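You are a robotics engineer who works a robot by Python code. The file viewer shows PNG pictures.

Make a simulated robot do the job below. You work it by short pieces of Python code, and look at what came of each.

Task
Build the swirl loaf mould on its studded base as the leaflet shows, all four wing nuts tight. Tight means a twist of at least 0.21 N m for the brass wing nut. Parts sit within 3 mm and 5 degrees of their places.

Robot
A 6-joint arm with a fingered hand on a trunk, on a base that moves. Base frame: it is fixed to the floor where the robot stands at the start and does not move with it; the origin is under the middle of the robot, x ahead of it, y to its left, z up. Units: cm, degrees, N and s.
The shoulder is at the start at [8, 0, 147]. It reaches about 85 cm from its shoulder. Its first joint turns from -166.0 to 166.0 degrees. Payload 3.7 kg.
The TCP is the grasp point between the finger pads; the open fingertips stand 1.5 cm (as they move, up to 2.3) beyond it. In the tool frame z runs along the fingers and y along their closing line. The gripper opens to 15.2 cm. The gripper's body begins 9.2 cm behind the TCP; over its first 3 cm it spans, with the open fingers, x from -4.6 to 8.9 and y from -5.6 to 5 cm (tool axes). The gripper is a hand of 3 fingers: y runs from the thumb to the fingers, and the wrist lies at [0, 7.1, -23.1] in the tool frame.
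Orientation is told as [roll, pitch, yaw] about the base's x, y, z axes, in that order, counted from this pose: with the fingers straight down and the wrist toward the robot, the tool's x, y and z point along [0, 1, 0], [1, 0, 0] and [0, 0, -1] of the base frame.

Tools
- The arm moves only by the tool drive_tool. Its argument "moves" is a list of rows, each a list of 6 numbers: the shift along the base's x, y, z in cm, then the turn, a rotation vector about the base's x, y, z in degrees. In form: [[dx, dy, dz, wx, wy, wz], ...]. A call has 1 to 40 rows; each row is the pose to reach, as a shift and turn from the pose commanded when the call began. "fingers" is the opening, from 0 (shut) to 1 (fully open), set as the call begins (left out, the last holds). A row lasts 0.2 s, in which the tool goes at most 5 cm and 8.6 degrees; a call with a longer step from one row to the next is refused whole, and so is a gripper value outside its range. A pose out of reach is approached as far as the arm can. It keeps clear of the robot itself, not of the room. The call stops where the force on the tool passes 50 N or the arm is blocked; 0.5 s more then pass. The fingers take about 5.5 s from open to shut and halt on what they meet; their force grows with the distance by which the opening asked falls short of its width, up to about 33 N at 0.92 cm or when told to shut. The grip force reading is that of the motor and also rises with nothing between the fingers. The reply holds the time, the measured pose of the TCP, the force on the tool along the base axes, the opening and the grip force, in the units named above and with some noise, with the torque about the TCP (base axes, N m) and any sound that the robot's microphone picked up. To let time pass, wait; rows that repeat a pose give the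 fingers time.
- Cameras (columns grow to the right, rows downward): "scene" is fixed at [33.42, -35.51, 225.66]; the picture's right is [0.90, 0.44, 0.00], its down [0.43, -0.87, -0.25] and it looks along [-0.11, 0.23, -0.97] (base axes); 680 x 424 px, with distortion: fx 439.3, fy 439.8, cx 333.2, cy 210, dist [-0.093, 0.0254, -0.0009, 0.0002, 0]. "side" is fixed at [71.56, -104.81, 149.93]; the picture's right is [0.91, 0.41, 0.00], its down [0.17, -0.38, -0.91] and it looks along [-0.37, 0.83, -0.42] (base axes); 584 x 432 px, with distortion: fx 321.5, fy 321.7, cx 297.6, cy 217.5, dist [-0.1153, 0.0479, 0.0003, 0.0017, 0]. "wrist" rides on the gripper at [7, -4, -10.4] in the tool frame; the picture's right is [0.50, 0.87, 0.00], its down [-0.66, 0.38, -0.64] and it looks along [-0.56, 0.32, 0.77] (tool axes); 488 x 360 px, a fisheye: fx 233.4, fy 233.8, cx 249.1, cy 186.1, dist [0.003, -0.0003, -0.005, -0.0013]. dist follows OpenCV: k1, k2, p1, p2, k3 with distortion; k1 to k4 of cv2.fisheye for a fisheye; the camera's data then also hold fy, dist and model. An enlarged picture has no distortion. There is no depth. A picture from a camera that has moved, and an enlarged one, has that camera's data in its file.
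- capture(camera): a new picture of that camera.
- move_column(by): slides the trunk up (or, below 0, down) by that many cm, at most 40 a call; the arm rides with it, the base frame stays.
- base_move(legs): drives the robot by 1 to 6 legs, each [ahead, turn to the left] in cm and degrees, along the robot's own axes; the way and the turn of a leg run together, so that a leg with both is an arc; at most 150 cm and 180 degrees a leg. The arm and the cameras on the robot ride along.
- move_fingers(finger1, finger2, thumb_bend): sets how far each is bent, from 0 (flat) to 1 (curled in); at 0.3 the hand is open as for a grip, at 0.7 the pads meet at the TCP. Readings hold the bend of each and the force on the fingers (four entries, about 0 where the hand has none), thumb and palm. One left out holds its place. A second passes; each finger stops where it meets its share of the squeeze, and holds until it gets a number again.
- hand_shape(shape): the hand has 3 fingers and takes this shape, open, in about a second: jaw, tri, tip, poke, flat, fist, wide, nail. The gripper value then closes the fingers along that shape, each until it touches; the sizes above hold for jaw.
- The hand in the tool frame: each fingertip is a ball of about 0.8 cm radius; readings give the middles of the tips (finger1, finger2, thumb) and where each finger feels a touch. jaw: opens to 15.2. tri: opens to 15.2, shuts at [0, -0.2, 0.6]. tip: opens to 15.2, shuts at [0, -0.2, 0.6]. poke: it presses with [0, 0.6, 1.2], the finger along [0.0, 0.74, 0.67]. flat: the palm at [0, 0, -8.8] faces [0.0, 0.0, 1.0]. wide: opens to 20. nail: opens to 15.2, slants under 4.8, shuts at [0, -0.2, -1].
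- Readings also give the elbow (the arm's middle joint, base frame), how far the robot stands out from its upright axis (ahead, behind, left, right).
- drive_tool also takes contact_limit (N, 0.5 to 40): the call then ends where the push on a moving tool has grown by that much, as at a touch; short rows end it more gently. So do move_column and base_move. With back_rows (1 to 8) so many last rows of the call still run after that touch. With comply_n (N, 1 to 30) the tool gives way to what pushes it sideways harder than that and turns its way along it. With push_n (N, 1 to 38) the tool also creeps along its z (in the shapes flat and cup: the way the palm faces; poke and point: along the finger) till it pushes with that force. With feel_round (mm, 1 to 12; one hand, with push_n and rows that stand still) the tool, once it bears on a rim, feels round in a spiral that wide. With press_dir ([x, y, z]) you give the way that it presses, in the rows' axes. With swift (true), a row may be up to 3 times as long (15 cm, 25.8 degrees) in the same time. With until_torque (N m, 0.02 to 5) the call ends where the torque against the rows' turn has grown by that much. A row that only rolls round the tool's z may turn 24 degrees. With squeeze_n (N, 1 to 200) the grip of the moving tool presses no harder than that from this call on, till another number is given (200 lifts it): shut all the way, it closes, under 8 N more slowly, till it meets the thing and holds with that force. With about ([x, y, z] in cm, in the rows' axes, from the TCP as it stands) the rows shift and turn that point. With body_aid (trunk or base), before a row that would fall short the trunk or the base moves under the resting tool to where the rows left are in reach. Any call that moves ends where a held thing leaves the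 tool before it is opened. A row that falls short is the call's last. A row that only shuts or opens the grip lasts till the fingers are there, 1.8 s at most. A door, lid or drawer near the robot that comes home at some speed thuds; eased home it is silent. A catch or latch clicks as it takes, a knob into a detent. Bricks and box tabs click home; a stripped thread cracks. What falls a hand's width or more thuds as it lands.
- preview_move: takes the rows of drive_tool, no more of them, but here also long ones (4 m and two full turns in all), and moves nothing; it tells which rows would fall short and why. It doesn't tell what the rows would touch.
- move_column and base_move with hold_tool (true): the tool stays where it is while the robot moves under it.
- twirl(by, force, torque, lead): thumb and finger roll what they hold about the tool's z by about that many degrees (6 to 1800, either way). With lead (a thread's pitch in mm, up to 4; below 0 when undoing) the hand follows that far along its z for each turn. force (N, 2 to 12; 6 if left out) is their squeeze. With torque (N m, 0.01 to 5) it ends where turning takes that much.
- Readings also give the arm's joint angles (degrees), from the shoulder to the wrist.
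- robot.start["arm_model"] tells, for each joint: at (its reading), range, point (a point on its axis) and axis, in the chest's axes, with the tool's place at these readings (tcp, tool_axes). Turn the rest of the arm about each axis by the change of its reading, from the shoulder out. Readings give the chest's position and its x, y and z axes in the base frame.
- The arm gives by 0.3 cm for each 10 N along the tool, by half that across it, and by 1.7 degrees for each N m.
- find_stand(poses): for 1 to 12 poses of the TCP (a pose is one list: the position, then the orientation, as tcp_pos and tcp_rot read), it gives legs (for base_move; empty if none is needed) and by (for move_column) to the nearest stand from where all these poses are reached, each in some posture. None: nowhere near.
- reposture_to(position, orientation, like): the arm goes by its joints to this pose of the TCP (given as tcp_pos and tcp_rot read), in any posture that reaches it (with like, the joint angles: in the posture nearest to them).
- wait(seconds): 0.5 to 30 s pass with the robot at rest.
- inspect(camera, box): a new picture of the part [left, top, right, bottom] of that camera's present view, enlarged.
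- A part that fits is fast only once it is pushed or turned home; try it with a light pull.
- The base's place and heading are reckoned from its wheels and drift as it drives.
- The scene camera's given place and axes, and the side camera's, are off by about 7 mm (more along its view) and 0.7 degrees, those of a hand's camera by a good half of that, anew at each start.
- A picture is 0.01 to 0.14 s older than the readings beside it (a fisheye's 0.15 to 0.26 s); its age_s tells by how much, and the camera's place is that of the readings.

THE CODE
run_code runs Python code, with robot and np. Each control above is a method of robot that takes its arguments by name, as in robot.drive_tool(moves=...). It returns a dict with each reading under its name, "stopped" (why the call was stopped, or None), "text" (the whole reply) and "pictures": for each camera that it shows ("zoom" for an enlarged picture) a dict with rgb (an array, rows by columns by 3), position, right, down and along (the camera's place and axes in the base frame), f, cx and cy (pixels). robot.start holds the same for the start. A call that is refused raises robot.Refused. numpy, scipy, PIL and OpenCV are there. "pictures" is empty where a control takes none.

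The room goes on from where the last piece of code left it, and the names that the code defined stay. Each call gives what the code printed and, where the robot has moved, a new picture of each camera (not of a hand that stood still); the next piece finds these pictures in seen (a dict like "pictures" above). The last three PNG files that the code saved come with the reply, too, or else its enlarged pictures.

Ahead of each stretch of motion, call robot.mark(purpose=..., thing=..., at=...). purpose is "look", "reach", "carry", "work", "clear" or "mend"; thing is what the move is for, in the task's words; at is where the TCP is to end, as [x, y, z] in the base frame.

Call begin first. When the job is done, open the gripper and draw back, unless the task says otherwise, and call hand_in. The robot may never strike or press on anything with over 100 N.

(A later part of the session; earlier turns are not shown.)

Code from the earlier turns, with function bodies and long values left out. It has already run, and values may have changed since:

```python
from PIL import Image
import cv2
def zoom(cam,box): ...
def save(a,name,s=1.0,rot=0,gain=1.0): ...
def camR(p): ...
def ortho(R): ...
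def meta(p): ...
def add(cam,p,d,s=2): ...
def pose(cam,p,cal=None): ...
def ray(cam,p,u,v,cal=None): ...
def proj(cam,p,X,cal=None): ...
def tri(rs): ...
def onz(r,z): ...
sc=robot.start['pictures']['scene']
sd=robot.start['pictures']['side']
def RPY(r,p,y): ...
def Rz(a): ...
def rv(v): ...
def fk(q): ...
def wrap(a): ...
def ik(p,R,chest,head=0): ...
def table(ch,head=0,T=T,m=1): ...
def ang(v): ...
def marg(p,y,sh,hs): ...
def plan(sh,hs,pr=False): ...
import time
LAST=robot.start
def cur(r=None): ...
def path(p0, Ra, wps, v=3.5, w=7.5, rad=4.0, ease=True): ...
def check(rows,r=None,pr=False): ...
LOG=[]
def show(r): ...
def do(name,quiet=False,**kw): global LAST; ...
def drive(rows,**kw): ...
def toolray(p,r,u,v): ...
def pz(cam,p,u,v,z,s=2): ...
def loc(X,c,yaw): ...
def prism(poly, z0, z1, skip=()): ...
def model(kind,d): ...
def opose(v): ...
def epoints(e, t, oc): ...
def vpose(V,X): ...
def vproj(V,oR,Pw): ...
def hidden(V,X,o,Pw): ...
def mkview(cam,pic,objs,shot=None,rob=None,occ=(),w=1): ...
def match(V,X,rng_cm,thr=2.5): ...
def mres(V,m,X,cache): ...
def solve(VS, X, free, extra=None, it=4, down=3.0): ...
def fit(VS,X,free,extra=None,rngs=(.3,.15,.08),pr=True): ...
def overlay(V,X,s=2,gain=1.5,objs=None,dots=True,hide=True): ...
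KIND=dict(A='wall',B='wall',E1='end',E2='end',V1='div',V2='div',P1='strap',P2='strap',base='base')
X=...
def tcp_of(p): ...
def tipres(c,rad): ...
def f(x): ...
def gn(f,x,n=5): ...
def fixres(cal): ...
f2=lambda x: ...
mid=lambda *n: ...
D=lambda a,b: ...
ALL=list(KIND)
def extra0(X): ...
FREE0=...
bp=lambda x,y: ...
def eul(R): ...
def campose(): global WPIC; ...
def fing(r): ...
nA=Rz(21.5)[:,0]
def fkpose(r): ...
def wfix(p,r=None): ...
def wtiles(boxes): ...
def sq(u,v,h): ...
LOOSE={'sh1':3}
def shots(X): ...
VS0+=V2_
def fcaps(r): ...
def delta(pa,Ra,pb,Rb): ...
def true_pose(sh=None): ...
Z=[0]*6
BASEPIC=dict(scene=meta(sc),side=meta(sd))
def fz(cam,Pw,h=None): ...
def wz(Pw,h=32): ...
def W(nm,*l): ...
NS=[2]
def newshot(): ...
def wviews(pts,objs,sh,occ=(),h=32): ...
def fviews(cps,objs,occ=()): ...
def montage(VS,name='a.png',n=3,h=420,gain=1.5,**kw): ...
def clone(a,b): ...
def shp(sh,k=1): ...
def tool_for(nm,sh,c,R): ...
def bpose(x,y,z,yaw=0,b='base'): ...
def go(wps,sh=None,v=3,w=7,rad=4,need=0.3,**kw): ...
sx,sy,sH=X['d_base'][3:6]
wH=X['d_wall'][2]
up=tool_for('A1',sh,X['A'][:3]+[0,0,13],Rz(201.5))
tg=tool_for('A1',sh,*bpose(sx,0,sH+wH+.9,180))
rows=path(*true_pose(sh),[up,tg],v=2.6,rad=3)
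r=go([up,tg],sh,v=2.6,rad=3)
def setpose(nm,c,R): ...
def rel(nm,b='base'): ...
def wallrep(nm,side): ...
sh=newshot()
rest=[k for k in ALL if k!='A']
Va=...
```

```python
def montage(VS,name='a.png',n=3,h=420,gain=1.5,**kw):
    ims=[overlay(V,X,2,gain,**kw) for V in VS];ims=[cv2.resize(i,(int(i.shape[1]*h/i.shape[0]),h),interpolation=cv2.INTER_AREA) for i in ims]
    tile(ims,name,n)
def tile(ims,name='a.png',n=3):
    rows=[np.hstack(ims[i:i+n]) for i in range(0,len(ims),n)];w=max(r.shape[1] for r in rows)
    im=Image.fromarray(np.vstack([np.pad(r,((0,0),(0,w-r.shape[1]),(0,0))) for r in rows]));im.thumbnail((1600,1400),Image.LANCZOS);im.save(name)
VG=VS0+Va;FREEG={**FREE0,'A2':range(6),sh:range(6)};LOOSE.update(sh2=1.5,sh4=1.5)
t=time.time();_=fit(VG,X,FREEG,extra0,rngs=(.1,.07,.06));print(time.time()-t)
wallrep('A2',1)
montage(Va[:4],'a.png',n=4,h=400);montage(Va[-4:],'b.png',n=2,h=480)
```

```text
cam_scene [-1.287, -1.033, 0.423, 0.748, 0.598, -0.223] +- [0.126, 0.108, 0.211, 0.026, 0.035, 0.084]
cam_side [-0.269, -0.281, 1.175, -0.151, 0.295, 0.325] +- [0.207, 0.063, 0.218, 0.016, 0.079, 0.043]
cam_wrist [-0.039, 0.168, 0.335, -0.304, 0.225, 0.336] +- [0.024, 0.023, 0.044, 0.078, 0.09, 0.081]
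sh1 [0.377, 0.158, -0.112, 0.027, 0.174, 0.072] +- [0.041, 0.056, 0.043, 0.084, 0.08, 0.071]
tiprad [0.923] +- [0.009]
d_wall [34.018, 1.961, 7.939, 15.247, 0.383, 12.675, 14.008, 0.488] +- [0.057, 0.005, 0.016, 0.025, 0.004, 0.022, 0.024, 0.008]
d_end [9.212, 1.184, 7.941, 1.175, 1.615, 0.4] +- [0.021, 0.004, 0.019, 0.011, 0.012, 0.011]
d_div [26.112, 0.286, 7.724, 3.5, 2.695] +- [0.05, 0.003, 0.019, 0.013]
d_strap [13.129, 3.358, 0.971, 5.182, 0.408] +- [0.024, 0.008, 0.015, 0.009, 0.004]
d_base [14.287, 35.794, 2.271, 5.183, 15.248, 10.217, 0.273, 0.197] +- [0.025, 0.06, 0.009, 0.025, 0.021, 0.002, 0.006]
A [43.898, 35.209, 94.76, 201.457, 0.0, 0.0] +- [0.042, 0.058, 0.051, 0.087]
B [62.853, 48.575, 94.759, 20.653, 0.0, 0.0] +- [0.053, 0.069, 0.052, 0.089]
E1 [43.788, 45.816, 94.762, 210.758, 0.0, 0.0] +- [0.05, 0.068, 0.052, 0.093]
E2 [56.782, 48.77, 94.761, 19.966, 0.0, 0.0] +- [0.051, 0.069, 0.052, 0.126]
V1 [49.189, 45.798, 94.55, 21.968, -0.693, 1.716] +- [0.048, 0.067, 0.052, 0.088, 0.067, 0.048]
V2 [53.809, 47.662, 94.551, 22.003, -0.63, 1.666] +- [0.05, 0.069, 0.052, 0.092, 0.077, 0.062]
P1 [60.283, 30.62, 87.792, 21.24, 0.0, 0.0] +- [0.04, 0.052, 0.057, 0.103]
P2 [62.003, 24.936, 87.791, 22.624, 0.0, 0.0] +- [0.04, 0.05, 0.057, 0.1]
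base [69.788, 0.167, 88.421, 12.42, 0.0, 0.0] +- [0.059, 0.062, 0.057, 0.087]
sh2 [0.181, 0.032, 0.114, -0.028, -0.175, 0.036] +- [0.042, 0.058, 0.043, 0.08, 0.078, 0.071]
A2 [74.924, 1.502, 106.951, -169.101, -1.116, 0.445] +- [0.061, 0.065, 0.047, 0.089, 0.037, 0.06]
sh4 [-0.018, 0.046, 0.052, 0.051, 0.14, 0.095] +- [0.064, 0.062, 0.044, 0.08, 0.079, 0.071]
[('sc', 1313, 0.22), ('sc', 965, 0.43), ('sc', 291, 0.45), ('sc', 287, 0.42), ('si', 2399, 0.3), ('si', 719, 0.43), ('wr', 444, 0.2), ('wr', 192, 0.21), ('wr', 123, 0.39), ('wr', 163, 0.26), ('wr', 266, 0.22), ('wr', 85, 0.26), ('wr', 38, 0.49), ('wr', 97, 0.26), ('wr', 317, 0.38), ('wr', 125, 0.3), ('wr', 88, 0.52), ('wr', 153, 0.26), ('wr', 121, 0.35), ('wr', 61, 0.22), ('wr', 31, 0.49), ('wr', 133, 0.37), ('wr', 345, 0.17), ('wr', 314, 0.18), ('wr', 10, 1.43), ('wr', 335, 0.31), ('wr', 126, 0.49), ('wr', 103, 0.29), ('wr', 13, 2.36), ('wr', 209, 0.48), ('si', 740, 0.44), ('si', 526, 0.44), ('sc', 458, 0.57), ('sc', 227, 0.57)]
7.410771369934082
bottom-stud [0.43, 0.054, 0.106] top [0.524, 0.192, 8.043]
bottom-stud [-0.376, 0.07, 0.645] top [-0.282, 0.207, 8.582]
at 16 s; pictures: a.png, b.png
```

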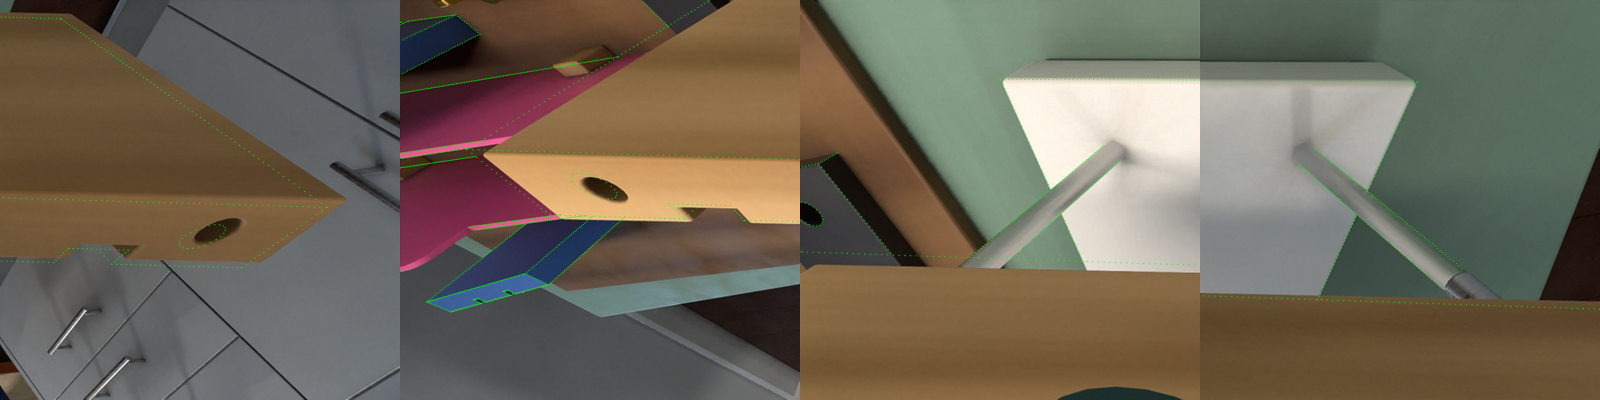

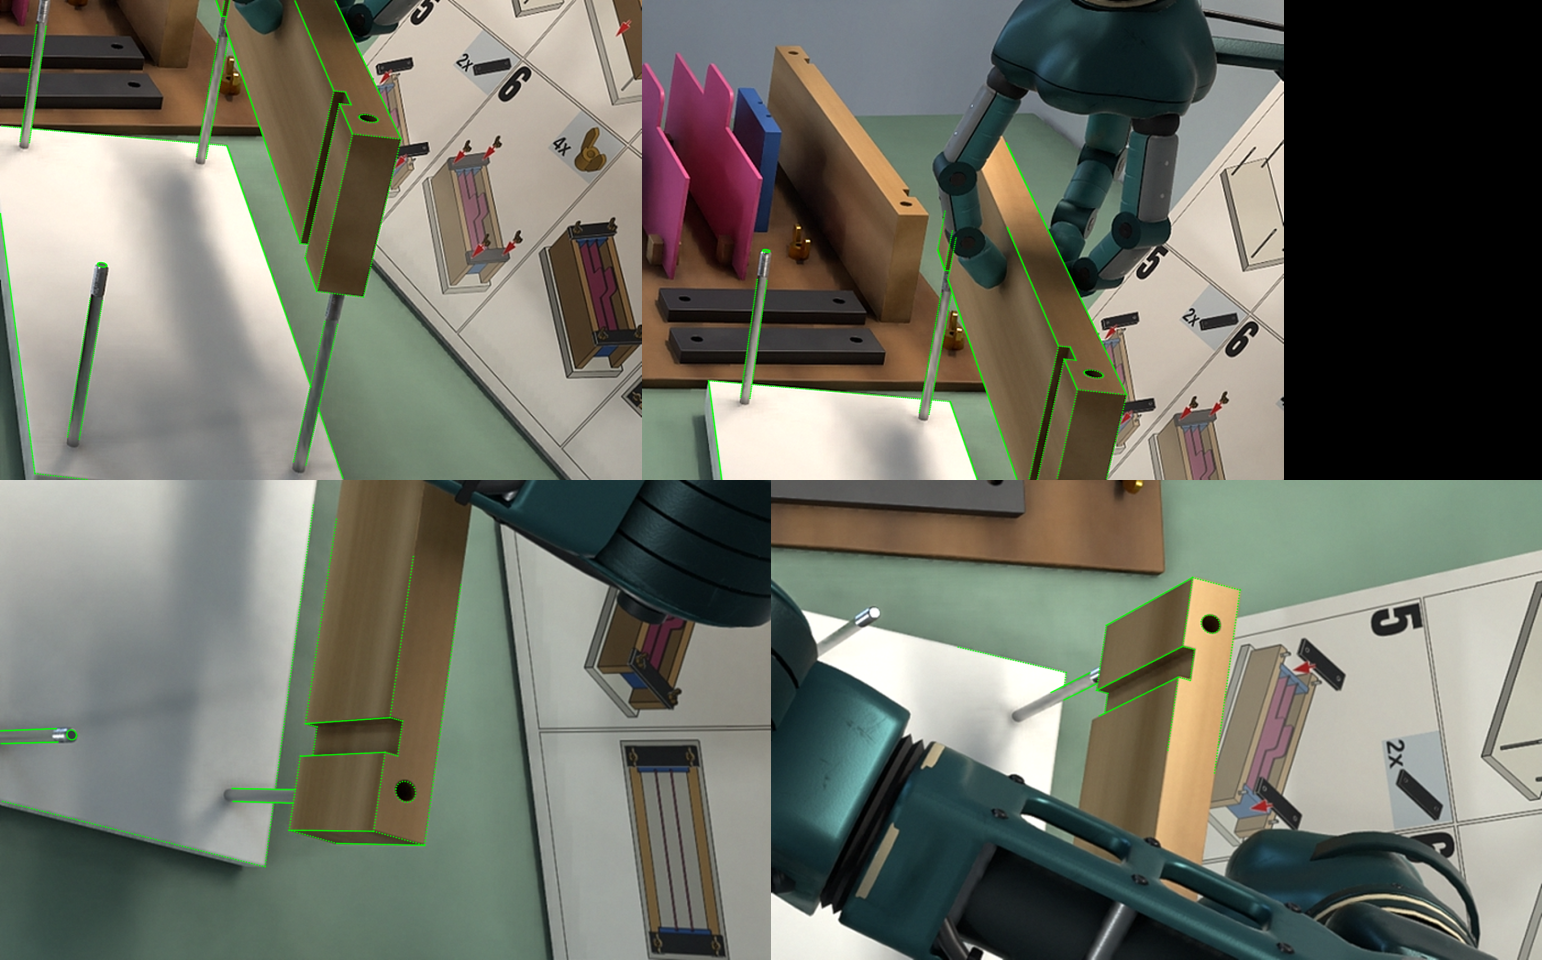

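```python
print([V['pic']['age_s'] for V in Va])
clone('A2','A3')
Vw=[dict(V,objs=['A3'],M=[]) for V in Va[:5]]
_=fit(Vw,X,{'A3':range(6)},None,rngs=(.5,.4,.3,.2,.1,.06));wallrep('A3',1)
for sub in (Va[-4:-2],Va[-2:]):
    clone('A2','A4');Vw=[dict(V,objs=['A4'],M=[]) for V in sub];_=fit(Vw,X,{'A4':range(6)},None,rngs=(.1,.06));wallrep('A4',1)
p2=wz(W('A2',0,15,-1));print(p2['age_s'],p2['given'],Va[0]['pic']['given'])
Vn=[mkview('wrist',p2,['A3'],sh,LAST),mkview('side',fz('side',W('A2',0,10,-9)),['A2'],None,LAST)];montage(Vn,n=2,h=400)
```

```text
[0.224, 0.224, 0.224, 0.224, 0.224, 0.224, 0.079, 0.079, 0.054, 0.054]
A3 [74.986, 1.501, 106.959, -168.201, -1.583, 1.136] +- [0.011, 0.036, 0.006, 0.059, 0.071, 0.088]
[('wr', 94, 0.4), ('wr', 87, 0.39), ('wr', 13, 0.5), ('wr', 13, 0.07)]
bottom-stud [0.14, 0.0, 0.037] top [0.341, 0.181, 7.971]
bottom-stud [-0.181, 0.01, 0.738] top [0.02, 0.19, 8.672]
A4 [74.923, 1.616, 106.882, -169.054, -1.17, 0.396] +- [0.015, 0.178, 0.083, 0.033, 0.061, 0.086]
[('si', 300, 0.23), ('si', 287, 0.2)]
bottom-stud [0.446, 0.157, 0.021] top [0.535, 0.304, 7.958]
bottom-stud [-0.335, 0.172, 0.593] top [-0.247, 0.319, 8.529]
A4 [74.872, 1.487, 107.099, -169.304, -1.462, 0.524] +- [0.023, 0.013, 0.059, 0.046, 0.104, 0.09]
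[('sc', 242, 0.24), ('sc', 172, 0.29)]
bottom-stud [0.408, 0.003, 0.168] top [0.522, 0.185, 8.104]
bottom-stud [-0.504, 0.025, 0.881] top [-0.389, 0.207, 8.817]
0.224 [ 84.43   3.75 115.57] [ 84.43   3.75 115.57]
at 16 s; pictures: a.png
```

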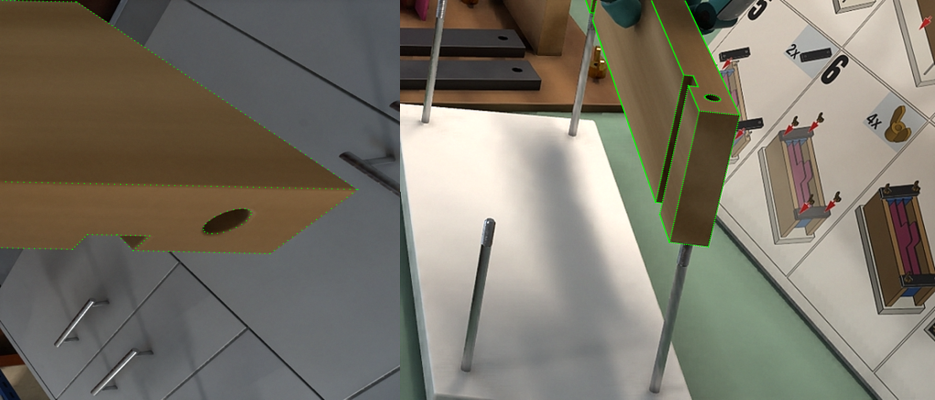

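```python
def measure_wall(nm,init,side,rest,pr=True,R0_=(.6,.4,.25,.15,.08)):
    sh=newshot();KIND[nm]='wall';setpose(nm,*init)
    Vf=fviews([('side',W('base',side*sx,-12,10)),('side',W('base',side*sx,14,10)),('scene',W(nm,0,12,-4)),('scene',W(nm,0,-12,-4))],[nm],rest)
    Vb=wviews([W('base',sx,sy,3),W('base',sx,-sy,3),W('P2',3,2,0)],rest,sh,[nm])
    fit(Vb,X,{sh:range(6)},shp(sh),rngs=(.3,.15,.08),pr=False)
    Vw=wviews([W(nm,0,15,-2),W(nm,0,-15,-2),W(nm,0,0,-8)],[nm],sh)
    for lab,sub in (('side',Vf[:2]),('scene',Vf[2:]),('wrist',Vw),('all',Vf+Vw)):
        fit(sub,X,{nm:range(6)},None,rngs=R0_,pr=False);print(lab,sub[0]['pic']['age_s'],X[nm]);wallrep(nm,side)
    return sh,Vf+Vw,Vb
tg=tool_for('A2',sh,*bpose(sx,0,sH+wH+.7,179.3))
r=go([tg],sh,v=.5,w=1.5);print(r['fingertips'],r['bend'])
sh,Va,Vb=measure_wall('A5',bpose(sx,0,sH+wH+.7,179.5),1,rest)
```

```text
rows 3 margin 18.0
t 16.8 pos [75.75, 1.38, 105.89] rot [-3.3, -0.5, -106.2] F [-0.5, -0.2, -3.5] T [0.02, -0.02, 0.03] w 2.73 ff 8.8 [5.2, 8.1, 0.0, 0.1, 3.1, 0.0] stop: None
    ['touch: [[0.65, 0.94, 0.33], [-1.61, 1.06, 0.66], [-0.65, -1.17, 0.32]]', "joints allow a turn about the tool's z of: [60.0, -40.0]"]
[[1.1, 0.71, 0.33], [-2.25, 1.26, 0.76], [-0.05, -1.56, 0.35]] [0.69, 0.61, 0.64]
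side 0.045 [  74.75    1.41  107.06 -167.95   -0.87    0.48]
bottom-stud [-0.066, 0.046, 0.289] top [0.024, 0.15, 8.226]
bottom-stud [-0.261, 0.049, 0.689] top [-0.17, 0.153, 8.627]
scene 0.088 [  74.69    1.28  107.28 -168.37   -1.26    0.3 ]
bottom-stud [-0.024, -0.131, 0.395] top [0.055, 0.031, 8.332]
bottom-stud [-0.444, -0.122, 1.02] top [-0.365, 0.04, 8.957]
wrist 0.224 [  74.8     1.18  107.1  -168.38   -0.98    0.53]
bottom-stud [0.042, -0.209, 0.3] top [0.143, -0.093, 8.237]
bottom-stud [-0.379, -0.203, 0.752] top [-0.278, -0.087, 8.69]
all 0.045 [  74.78    1.31  107.07 -168.15   -1.08    0.45]
bottom-stud [-0.009, -0.09, 0.24] top [0.084, 0.043, 8.178]
bottom-stud [-0.308, -0.084, 0.756] top [-0.215, 0.049, 8.693]
at 17 s; pictures: scene, wrist, side, 100_zoom.png, 101_zoom.png, 102_zoom.png
```

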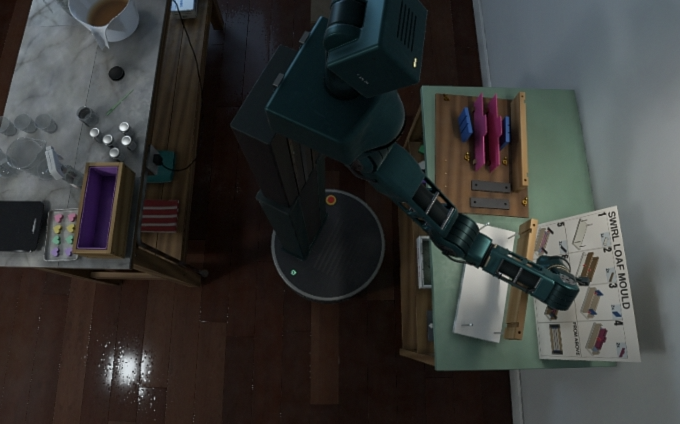

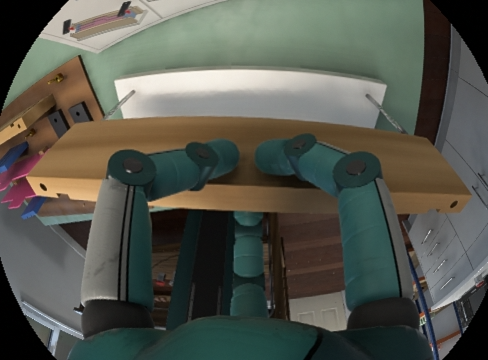

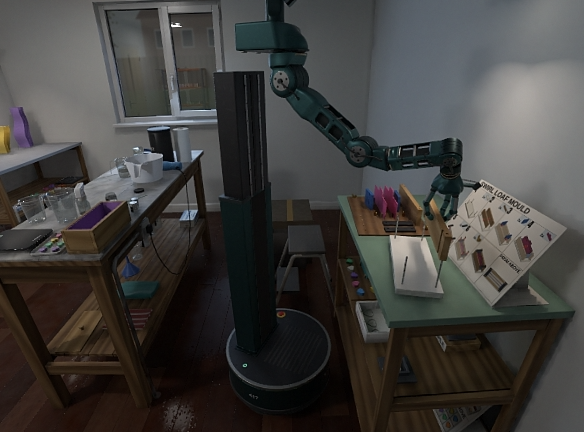

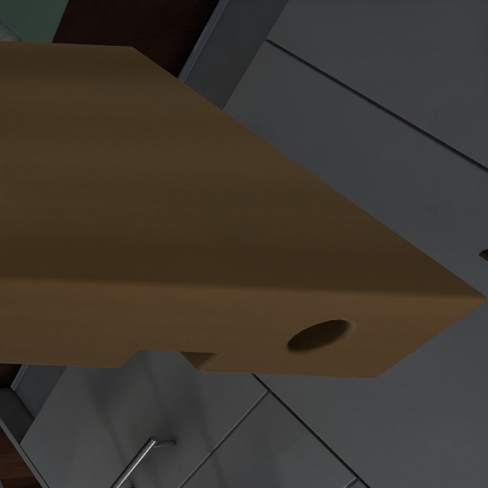

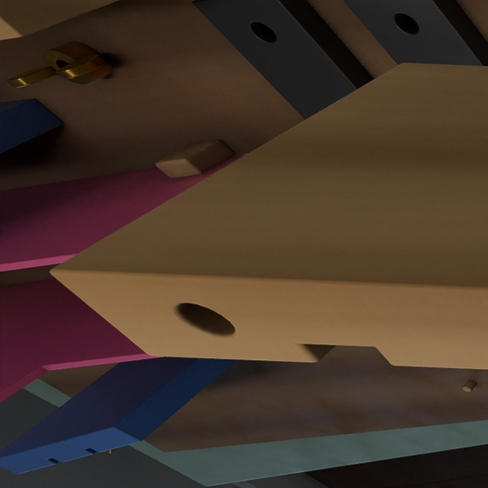

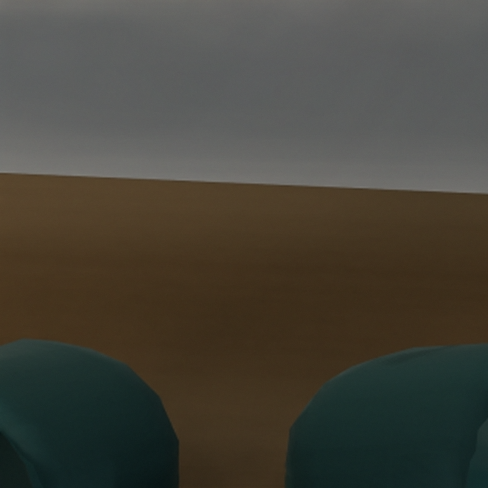

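```python
r=do('wait',seconds=0.8);print(r['fingertips'])
sh,Va,Vb=measure_wall('A6',opose(X['A5']),1,rest);print(X[sh])
def blank(): Image.new('RGB',(8,8)).save('a.png')
blank()
```

```text
t 17.6 pos [75.78, 1.39, 105.9] rot [-3.3, -0.4, -106.2] F [0.4, -0.2, -3.9] T [0.03, -0.03, 0.02] w 2.73 ff 9.2 [4.9, 8.2, 0.1, 0.1, 3.2, 0.0] stop: None
    ['mean force: [-0.1, 0.03, -3.86]', 'touch: [[0.54, 0.88, 0.26], [-1.63, 1.03, 0.65], [-0.66, -1.2, 0.23]]']
[[1.1, 0.71, 0.33], [-2.25, 1.26, 0.76], [-0.05, -1.56, 0.35]]
side 0.046 [  74.78    1.44  107.07 -168.1    -0.65    0.44]
bottom-stud [0.024, 0.094, 0.347] top [0.103, 0.169, 8.285]
bottom-stud [-0.25, 0.097, 0.638] top [-0.171, 0.172, 8.576]
scene 0.088 [  74.72    1.28  107.27 -168.23   -0.88    0.34]
bottom-stud [-0.027, -0.082, 0.479] top [0.044, 0.028, 8.417]
bottom-stud [-0.373, -0.077, 0.902] top [-0.301, 0.033, 8.84]
wrist 0.224 [  74.81    1.33  107.13 -168.18   -0.93    0.68]
bottom-stud [0.014, -0.054, 0.35] top [0.133, 0.052, 8.288]
bottom-stud [-0.304, -0.05, 0.762] top [-0.184, 0.056, 8.699]
all 0.046 [  74.79    1.32  107.1  -168.17   -0.8     0.43]
bottom-stud [0.02, -0.046, 0.343] top [0.103, 0.05, 8.28]
bottom-stud [-0.292, -0.042, 0.714] top [-0.209, 0.054, 8.652]
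[-0.06  0.21  0.04 -0.01 -0.    0.04]
at 18 s; pictures: scene, wrist, side, a.png
```

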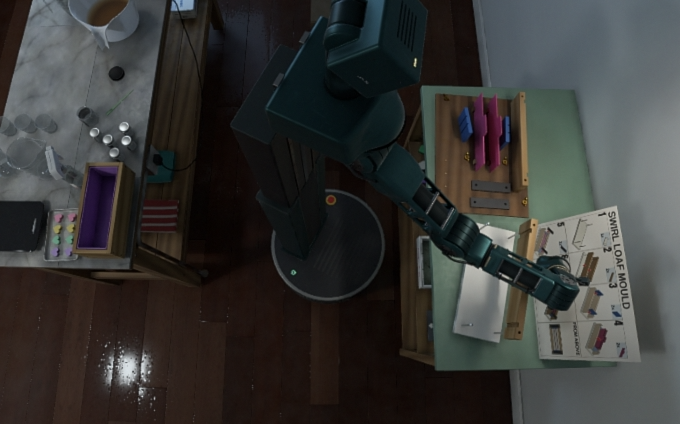

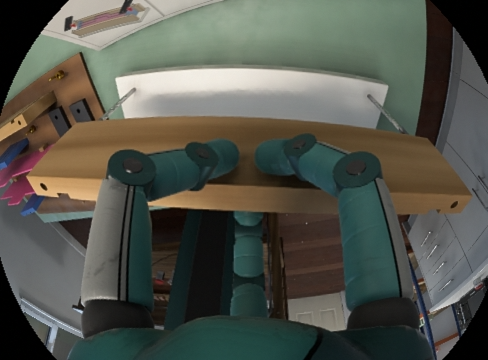

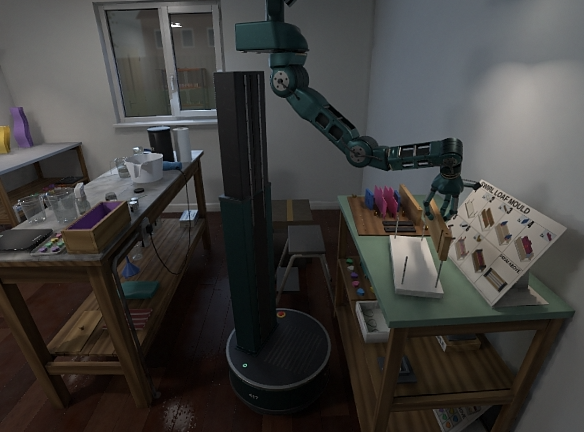

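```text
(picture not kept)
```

```python
t1=tool_for('A6',sh,*bpose(sx,0,sH+wH+.3,180));d=delta(*true_pose(sh),*t1);print(d)
dz=lambda z:np.array([0,0,z,0,0,0.])
rows=[d*.6,d]+[d+dz(-z) for z in (.1,.25,.45,.7,1.0,1.3,1.5,1.55)]
r=drive(rows,contact_limit=5)
sh,Va,Vb=measure_wall('A7',bpose(sx,0,sH+wH-1.2,180),1,rest);print(X[sh])
montage(Va[:2],n=2,h=480)
```

```text
[ 0.05 -0.02 -0.31  0.81 -0.43  0.59]
t 20.2 pos [75.8, 1.53, 104.15] rot [-2.8, 0.6, -105.7] F [0.4, -0.3, -3.1] T [0.0, -0.02, 0.03] w 2.73 ff 9.2 [4.9, 8.2, 0.0, 0.0, 3.3, 0.1] stop: None
    ['touch: [[0.53, 0.87, 0.29], [-1.6, 1.01, 0.57], [-0.66, -1.16, 0.34]]', "joints allow a turn about the tool's z of: [60.0, -30.0]"]
side 0.046 [  74.8     1.42  105.32 -167.62    0.1    -0.29]
bottom-stud [0.034, 0.156, -1.246] top [-0.008, 0.151, 6.692]
bottom-stud [0.011, 0.156, -1.267] top [-0.031, 0.151, 6.672]
scene 0.088 [  74.76    1.29  105.49 -167.74   -0.07   -0.31]
bottom-stud [-0.002, 0.004, -1.122] top [-0.043, 0.022, 6.816]
bottom-stud [-0.086, 0.004, -1.052] top [-0.126, 0.023, 6.887]
wrist 0.224 [  74.84    1.31  105.38 -167.69   -0.01   -0.04]
bottom-stud [0.036, 0.026, -1.198] top [0.031, 0.029, 6.741]
bottom-stud [-0.023, 0.026, -1.189] top [-0.029, 0.029, 6.75]
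all 0.046 [  74.81    1.31  105.36 -167.69    0.03   -0.25]
bottom-stud [0.031, 0.036, -1.219] top [-0.004, 0.039, 6.72]
bottom-stud [-0.025, 0.036, -1.207] top [-0.06, 0.039, 6.732]
[-0.03  0.08  0.06  0.    0.    0.03]
at 20 s; pictures: scene, wrist, side, a.png
```

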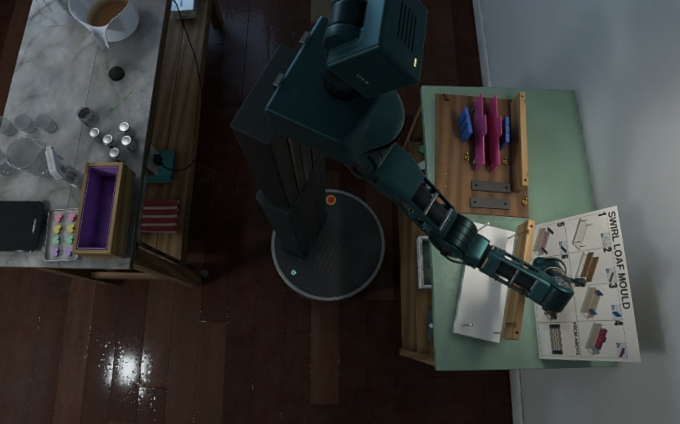

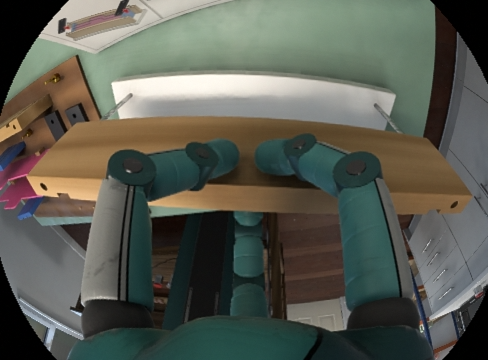

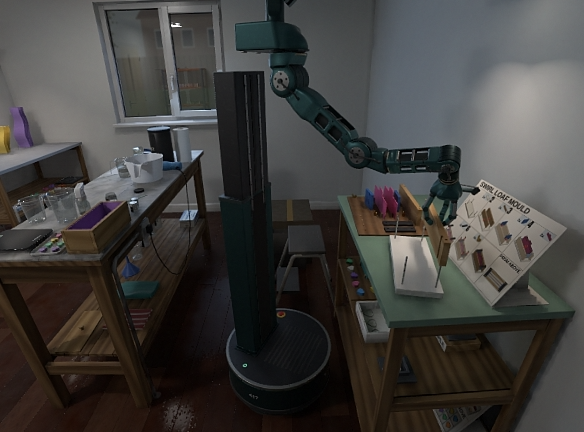

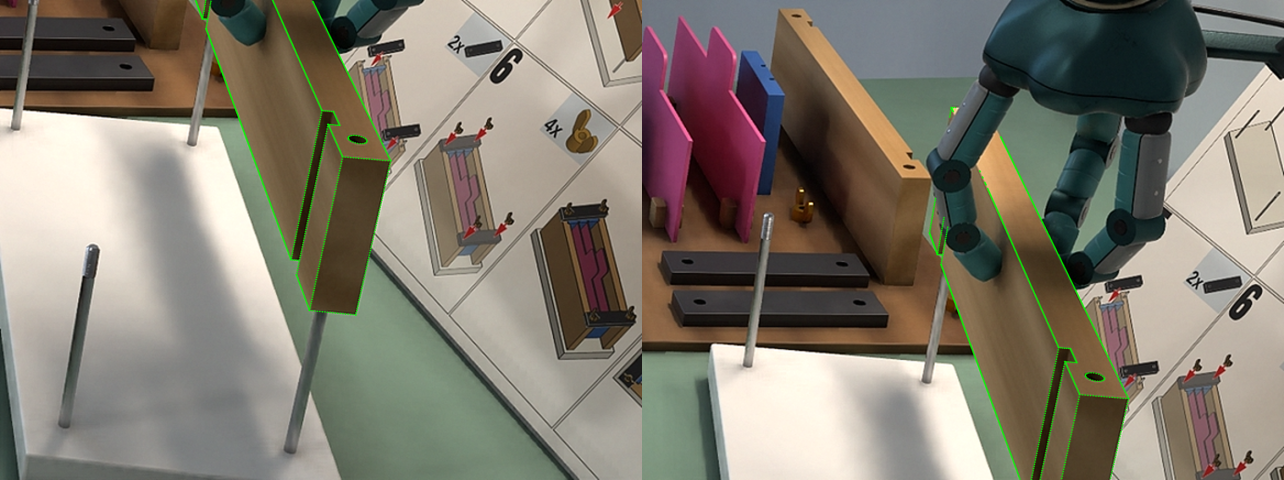

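```python
rows=[dz(-z) for z in list(np.arange(.5,8.6,.5))+[8.8,9.0,9.15]];print(check(rows))
robot.mark(purpose='carry',thing='first side wall',at=[75.8,1.5,95.1])
r=drive(rows,contact_limit=6)
sh,Va,Vb=measure_wall('A8',bpose(sx,0,wH,180),1,rest,R0_=(.3,.15,.08));print(X[sh])
blank()
```

```text
21.148669240375014
t 24.7 pos [75.72, 1.54, 95.21] rot [-2.8, 0.7, -105.7] F [0.2, 1.2, -1.0] T [0.0, -0.01, 0.0] w 2.76 ff 9.4 [5.7, 8.9, 0.0, 0.0, 3.7, 0.0] stop: None
    ['touch: [[0.58, 0.88, 0.43], [-1.58, 1.0, 0.66], [-0.56, -1.22, 0.33]]', "joints allow a turn about the tool's z of: [60.0, 0.0]"]
side 0.079 [  74.78    1.45   96.4  -167.61    0.08   -0.18]
bottom-stud [-0.0, 0.181, -10.169] top [-0.026, 0.176, -2.23]
bottom-stud [-0.018, 0.181, -10.188] top [-0.044, 0.176, -2.249]
scene 0.055 [  74.72    1.32   96.58 -167.73   -0.04   -0.26]
bottom-stud [-0.042, 0.052, -10.028] top [-0.076, 0.065, -2.089]
bottom-stud [-0.123, 0.052, -9.975] top [-0.157, 0.066, -2.037]
wrist 0.225 [  74.78    1.34   96.44 -167.71    0.02    0.12]
bottom-stud [-0.033, 0.079, -10.121] top [-0.017, 0.073, -2.182]
bottom-stud [-0.101, 0.08, -10.144] top [-0.085, 0.073, -2.205]
all 0.079 [  74.77    1.35   96.44 -167.65    0.03   -0.13]
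bottom-stud [-0.02, 0.084, -10.132] top [-0.039, 0.084, -2.193]
bottom-stud [-0.058, 0.084, -10.133] top [-0.077, 0.084, -2.194]
[-0.04  0.09  0.05  0.07 -0.08 -0.08]
at 25 s; pictures: scene, wrist, side, a.png
```

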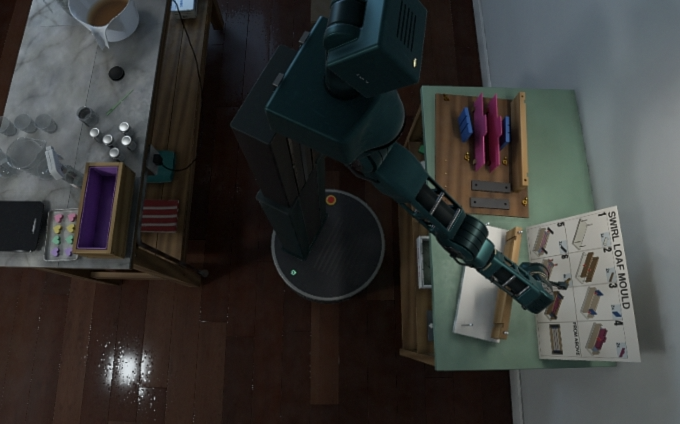

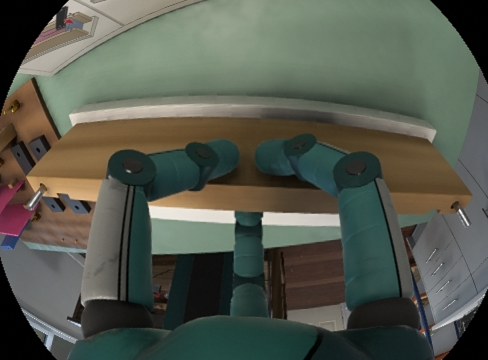

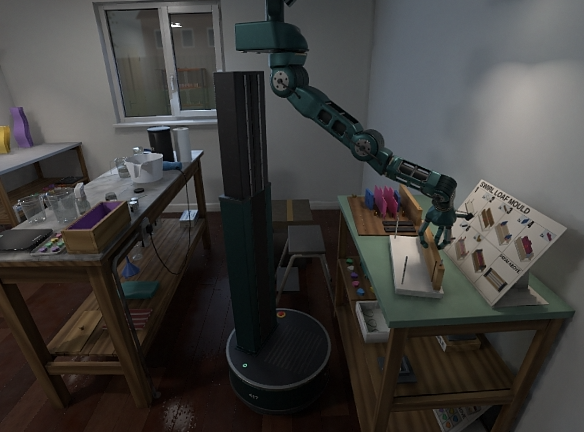

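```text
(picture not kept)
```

```python
print([(l['bend'],l['gripper_width']) for n,l in LOG[:4]])
def checkh(rows,h):
    r=dict(LAST);c=list(r['chest position']);c[2]=h;r['chest position']=c;return check(rows,r)
nB=Rz(X['B'][3])[:,0];gB=X['B'][:3]+.62*nB;yB=X['B'][3]-120
for h in (134,132,131,130): so=ik([*gB[:2],93.4],RPY(0,0,yB),np.array([14,0.05,h]));print(h,so[0] if so else None)
p_,R_=cur()
robot.mark(purpose='clear',thing='first side wall',at=[*p_[:2],101])
r=drive([Z],fingers=fing(3.2))
robot.mark(purpose='reach',thing='second side wall',at=[*gB[:2],93.4])
r=go([(p_+[0,0,7],RPY(0,0,-105)),([*gB[:2],113.4],RPY(0,0,yB))],v=4,rad=4)
r=do('move_column',by=-16)
print(r['chest position'],r['chest axes'])
clone('A8','Ap');rest=['Ap']+[k for k in ALL if k not in('A',)]
sh=newshot()
Vb=wviews([W('B',0,15,-1),W('B',0,-15,-1),W('B',0,0,-3),W('B',0,-15,-7),W('B',0,15,-7),W('E2',0,3,0),W('E2',0,-3,0)],rest,sh)
_=fit(Vb,X,{sh:range(6)},shp(sh,2),rngs=(.4,.25,.15,.08));montage(Vb[:4],n=4,h=350)
```

```text
[([0.52, 0.52, 0.52], 6.86), ([0.52, 0.52, 0.52], 6.86), ([0.58, 0.58, 0.57], 4.74), ([0.58, 0.58, 0.57], 4.75)]
134 (np.float64(17.960934943532607), array([-46.03,  64.5 ,   0.  ,  19.96,  27.23, -53.11, 134.96]))
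132 (np.float64(28.319939569607), array([-46.03,  61.82,   0.  ,  30.32,  24.99, -60.01, 139.02]))
131 (np.float64(31.341101340637934), array([-46.03,  61.44,   0.  ,  33.34,  24.38, -62.41, 140.27]))
130 (np.float64(30.661172236263553), array([-46.03,  61.31,   0.  ,  35.81,  23.91, -64.54, 141.34]))
t 26.5 pos [75.76, 1.62, 95.06] rot [-2.8, 0.6, -105.7] F [-0.3, -0.5, 0.6] T [-0.03, -0.04, 0.0] w 4.58 ff 0.2 [0.0, 0.0, 0.0, 0.0, 0.0, 0.1] stop: None
    ['mean force: [0.12, 0.05, 0.06]', "joints allow a turn about the tool's z of: [60.0, 0.0]"]
rows 16 margin 21.7
t 30.2 pos [63.33, 48.65, 113.47] rot [0.1, -0.1, -99.4] F [-0.1, 0.2, 0.4] T [0.02, -0.02, -0.01] w 4.58 ff 0.1 [0.0, 0.0, 0.1, 0.1, 0.0, 0.0] stop: None
    ["joints allow a turn about the tool's z of: [20.0, -20.0]"]
t 32.7 pos [63.4, 48.67, 97.49] rot [0.1, -0.1, -99.4] F [0.3, 0.2, 0.0] T [0.01, -0.02, -0.01] w 4.58 ff 0.0 [0.1, 0.0, 0.0, 0.1, 0.0, 0.0] stop: None
[14.14, -0.01, 131.08] [[1.0, 0.0025, 0.0002], [-0.0025, 1.0, 0.0], [-0.0002, 0.0, 1.0]]
sh9 [0.1, 0.035, 0.065, -0.045, -0.176, 0.065] +- [0.013, 0.012, 0.009, 0.023, 0.043, 0.017]
[('wr', 138, 0.29), ('wr', 164, 0.47), ('wr', 20, 0.18), ('wr', 130, 0.34), ('wr', 127, 0.44), ('wr', 107, 0.51), ('wr', 66, 0.8)]
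at 33 s; pictures: scene, wrist, side, a.png
```

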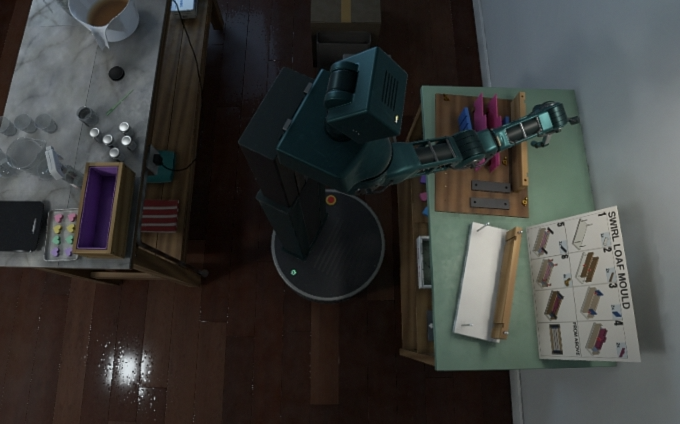

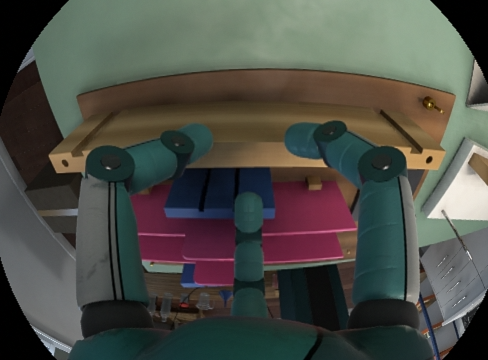

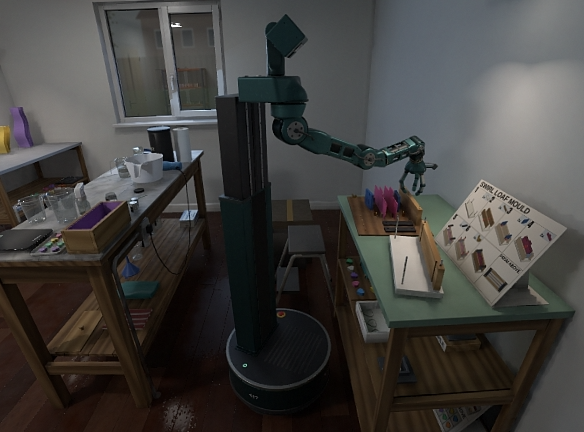

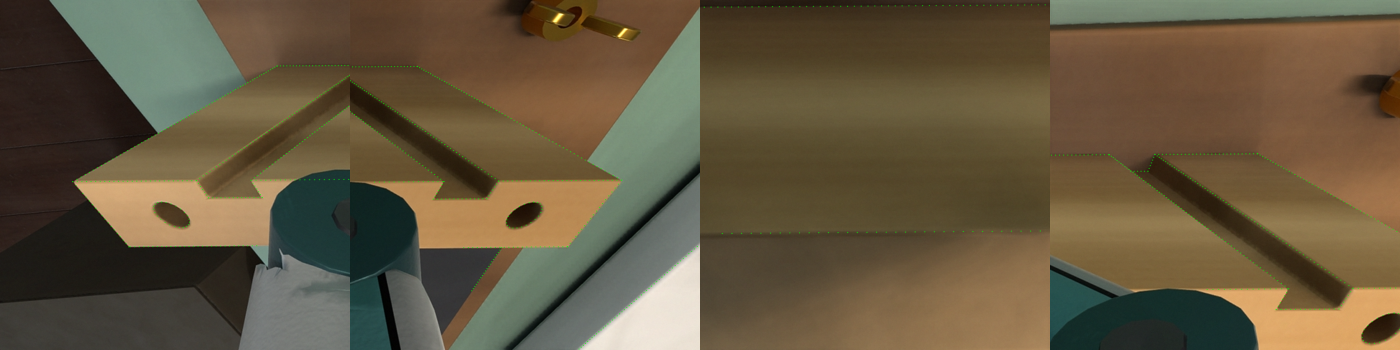

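```python
VG+=Vb;FREEG[sh]=range(6);LOOSE[sh]=1.5
gB=X['B'][:3]+.62*nB;gB[2]=93.3
r=go([([*gB[:2],96.4],RPY(0,0,yB)),(gB,RPY(0,0,yB))],sh,v=1.5,rad=.5)
r=do('move_fingers',finger1=0.63,thumb_bend=0.63,finger2=0.70);print(r['fingertips'],r['bend'])
```

```text
rows 5 margin 28.0
t 34.2 pos [63.22, 48.54, 93.18] rot [-0.2, 0.4, -99.5] F [0.4, -0.4, 0.1] T [-0.01, 0.01, 0.01] w 4.58 ff 0.0 [0.1, 0.1, 0.1, 0.0, 0.0, 0.1] stop: None
    ["joints allow a turn about the tool's z of: [20.0, -10.0]"]
t 35.4 pos [63.22, 48.7, 93.16] rot [-0.3, 0.3, -99.5] F [-0.3, -0.5, 2.6] T [-0.07, 0.14, 0.0] w 2.17 ff 8.5 [4.3, 9.5, 0.0, 0.0, 4.2, 0.1] stop: None
    ['mean force: [-0.37, 0.0, 1.25]', 'touch: [[1.22, 1.41, 0.59], [-1.29, 0.78, 1.08], [-0.51, -1.87, 0.59]]']
[[1.89, 1.17, 0.59], [-1.81, 1.07, 1.05], [0.01, -2.14, 0.58]] [0.63, 0.61, 0.63]
at 35 s; pictures: scene, wrist, side
```

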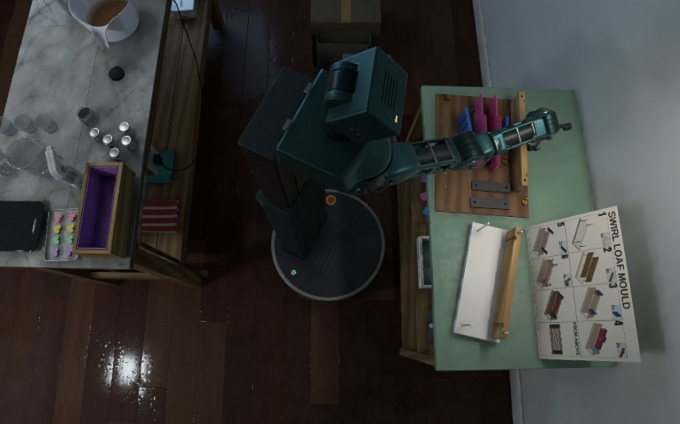

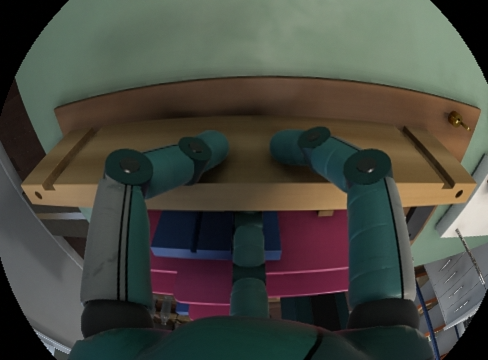

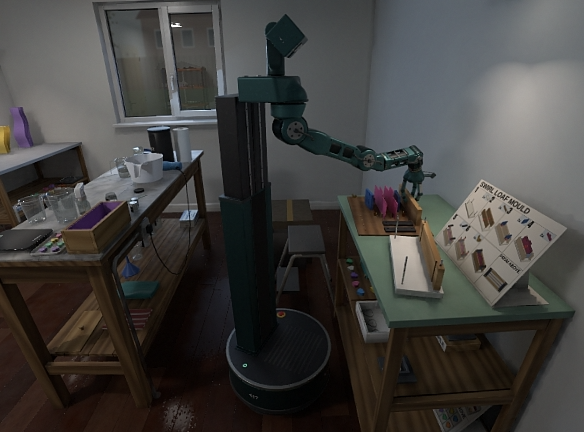

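```python
robot.mark(purpose='carry',thing='second side wall',at=list(bpose(-sx+.6,0,6.5)[0]))
r=do('move_column',by=16.5);print(r['fingertips'],r['chest position'])
rest=['Ap']+[k for k in ALL if k not in('A','B')]
clone('B','B1');X['B1'][2]+=16.4
sh=newshot()
Va=wviews([W('B1',0,15,-2),W('B1',0,-15,-2),W('B1',0,0,-8),W('B1',0,15,-7),W('B1',0,-15,-7)],['B1'],sh)
_=fit(Va,X,{'B1':range(6)},None,rngs=(.6,.4,.3,.15,.08));montage(Va[:2]+Va[3:],n=4,h=350)
tg=tool_for('B1',sh,*bpose(-sx,0,sH+wH+.6,0));print(tg[0],eul(tg[1]))
rows=path(*true_pose(sh),[(tg[0]+[-1,8,1],tg[1]),tg],v=2.8,rad=4);print(len(rows),check(rows),robot.preview_move(moves=rows.tolist())['text'])
```

```text
t 38.0 pos [63.31, 48.83, 109.48] rot [-0.4, 0.2, -99.6] F [-0.4, 0.8, -4.1] T [-0.01, -0.03, 0.0] w 1.93 ff 7.4 [3.8, 7.6, 0.0, 0.0, 3.3, 0.0] stop: None
    ['touch: [[1.18, 1.37, 0.6], [-1.41, 0.83, 1.02], [-0.6, -1.72, 0.59]]']
[[1.75, 1.04, 0.63], [-1.88, 0.99, 1.1], [-0.04, -1.97, 0.59]] [14.21, 0.12, 147.45]
B1 [62.42, 48.603, 110.805, 20.318, 2.514, -5.992] +- [0.008, 0.016, 0.005, 0.032, 0.043, 0.057]
[('wr', 153, 0.47), ('wr', 140, 0.45), ('wr', 10, 0.4), ('wr', 101, 0.44), ('wr', 106, 0.38)]
[ 65.5   -0.88 105.66] [  -5.89   -3.27 -107.35]
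20 2.7267480598728184 every row is in reach
fingertips at the last pose, as now bent (base frame): [[66.7, -2.5, 105.1], [63.2, -1.6, 104.9], [66.0, 0.8, 105.2]]
at 38 s; pictures: scene, wrist, side, a.png
```

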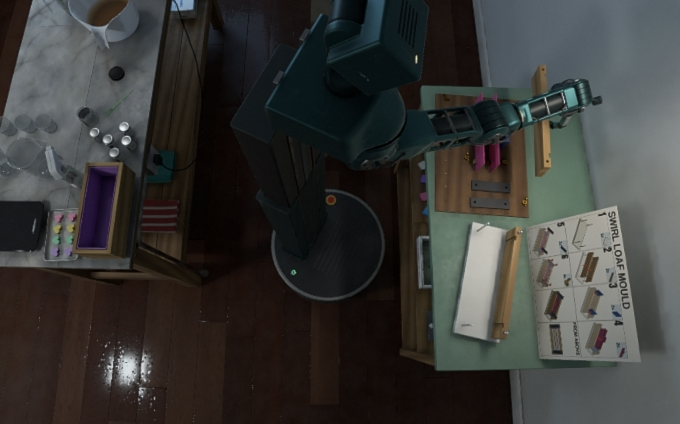

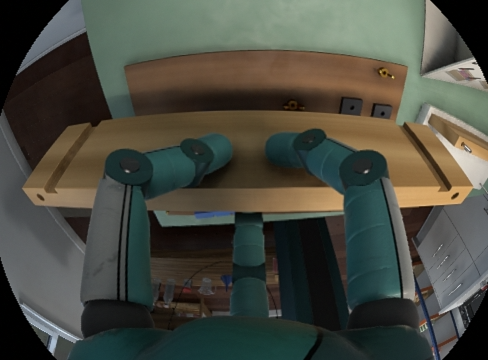

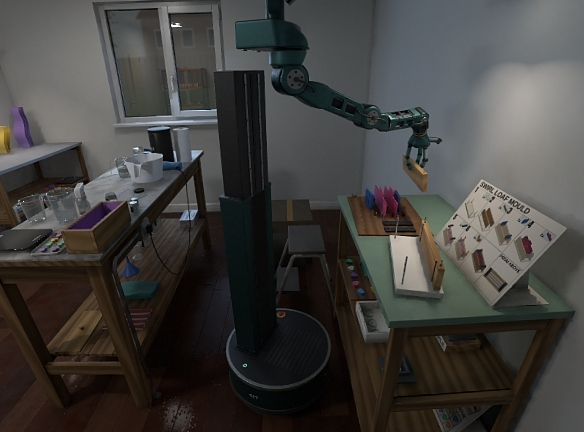

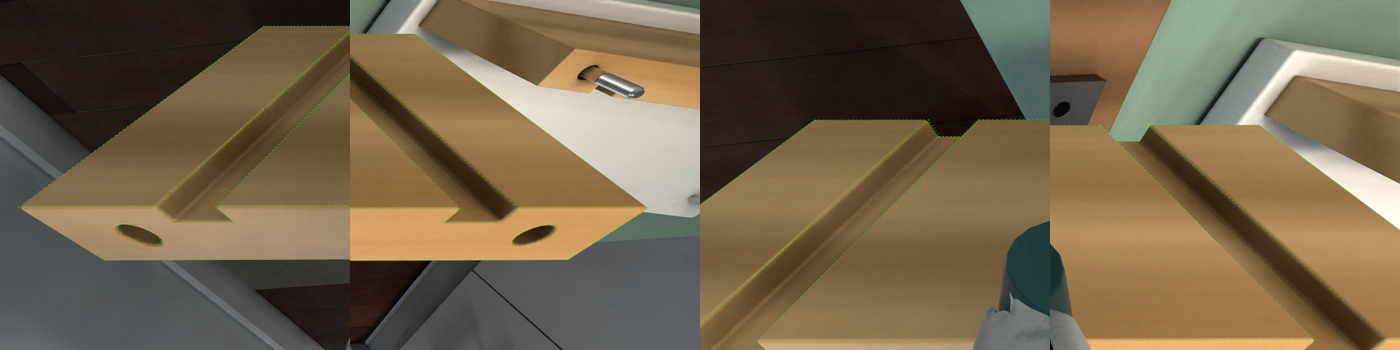

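```python
tg=tool_for('B1',sh,*bpose(-sx,0,sH+wH+.8,0))
rows=path(*true_pose(sh),[(tg[0]+[-1,8,1],tg[1]),tg],v=2.8,rad=4);print(check(rows))
r=drive(list(rows)+[rows[-1]]*3);print(r['fingertips'],r['joint angles'])
sh,Va,Vb=measure_wall('B2',bpose(-sx,0,sH+wH+.7,0),-1,rest);print(X[sh])
montage(Va[:2]+Va[4:6],n=4,h=330)
```

```text
2.4502566333537033
t 42.8 pos [65.52, -0.93, 106.0] rot [-5.8, -3.2, -106.9] F [0.2, 0.1, -3.9] T [0.01, -0.02, -0.01] w 1.86 ff 7.3 [4.1, 7.5, 0.0, 0.0, 3.5, 0.0] stop: None
    ['mean force: [0.25, 0.03, -4.01]', 'touch: [[1.2, 1.36, 0.69], [-1.41, 0.8, 1.13], [-0.52, -1.58, 0.6]]', "joints allow a turn about the tool's z of: [60.0, 0.0]"]
[[1.75, 1.04, 0.63], [-1.88, 0.99, 1.1], [-0.04, -1.97, 0.59]] [9.5, 29.7, 0.0, 89.6, 40.9, -112.7, 118.5]
side 0.064 [ 64.67  -0.88 107.42  12.61   0.31  -0.76]
bottom-stud [0.122, 0.099, 0.808] top [0.011, 0.08, 8.746]
bottom-stud [0.018, 0.099, 0.881] top [-0.094, 0.079, 8.819]
scene 0.04 [ 64.61  -0.91 107.56  12.51   0.13  -0.89]
bottom-stud [0.046, 0.048, 1.001] top [-0.079, 0.057, 8.939]
bottom-stud [-0.004, 0.048, 0.966] top [-0.128, 0.057, 8.904]
wrist 0.209 [ 64.63  -0.86 107.49  12.54   0.3   -0.61]
bottom-stud [0.049, 0.127, 0.874] top [-0.042, 0.104, 8.812]
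bottom-stud [-0.016, 0.126, 0.96] top [-0.107, 0.104, 8.898]
all 0.064 [ 64.65  -0.9  107.48  12.59   0.39  -0.78]
bottom-stud [0.101, 0.094, 0.847] top [-0.017, 0.064, 8.785]
bottom-stud [0.008, 0.093, 0.96] top [-0.11, 0.064, 8.898]
[-0.1   0.1   0.09  0.13 -0.07 -0.05]
at 43 s; pictures: scene, wrist, side, a.png
```

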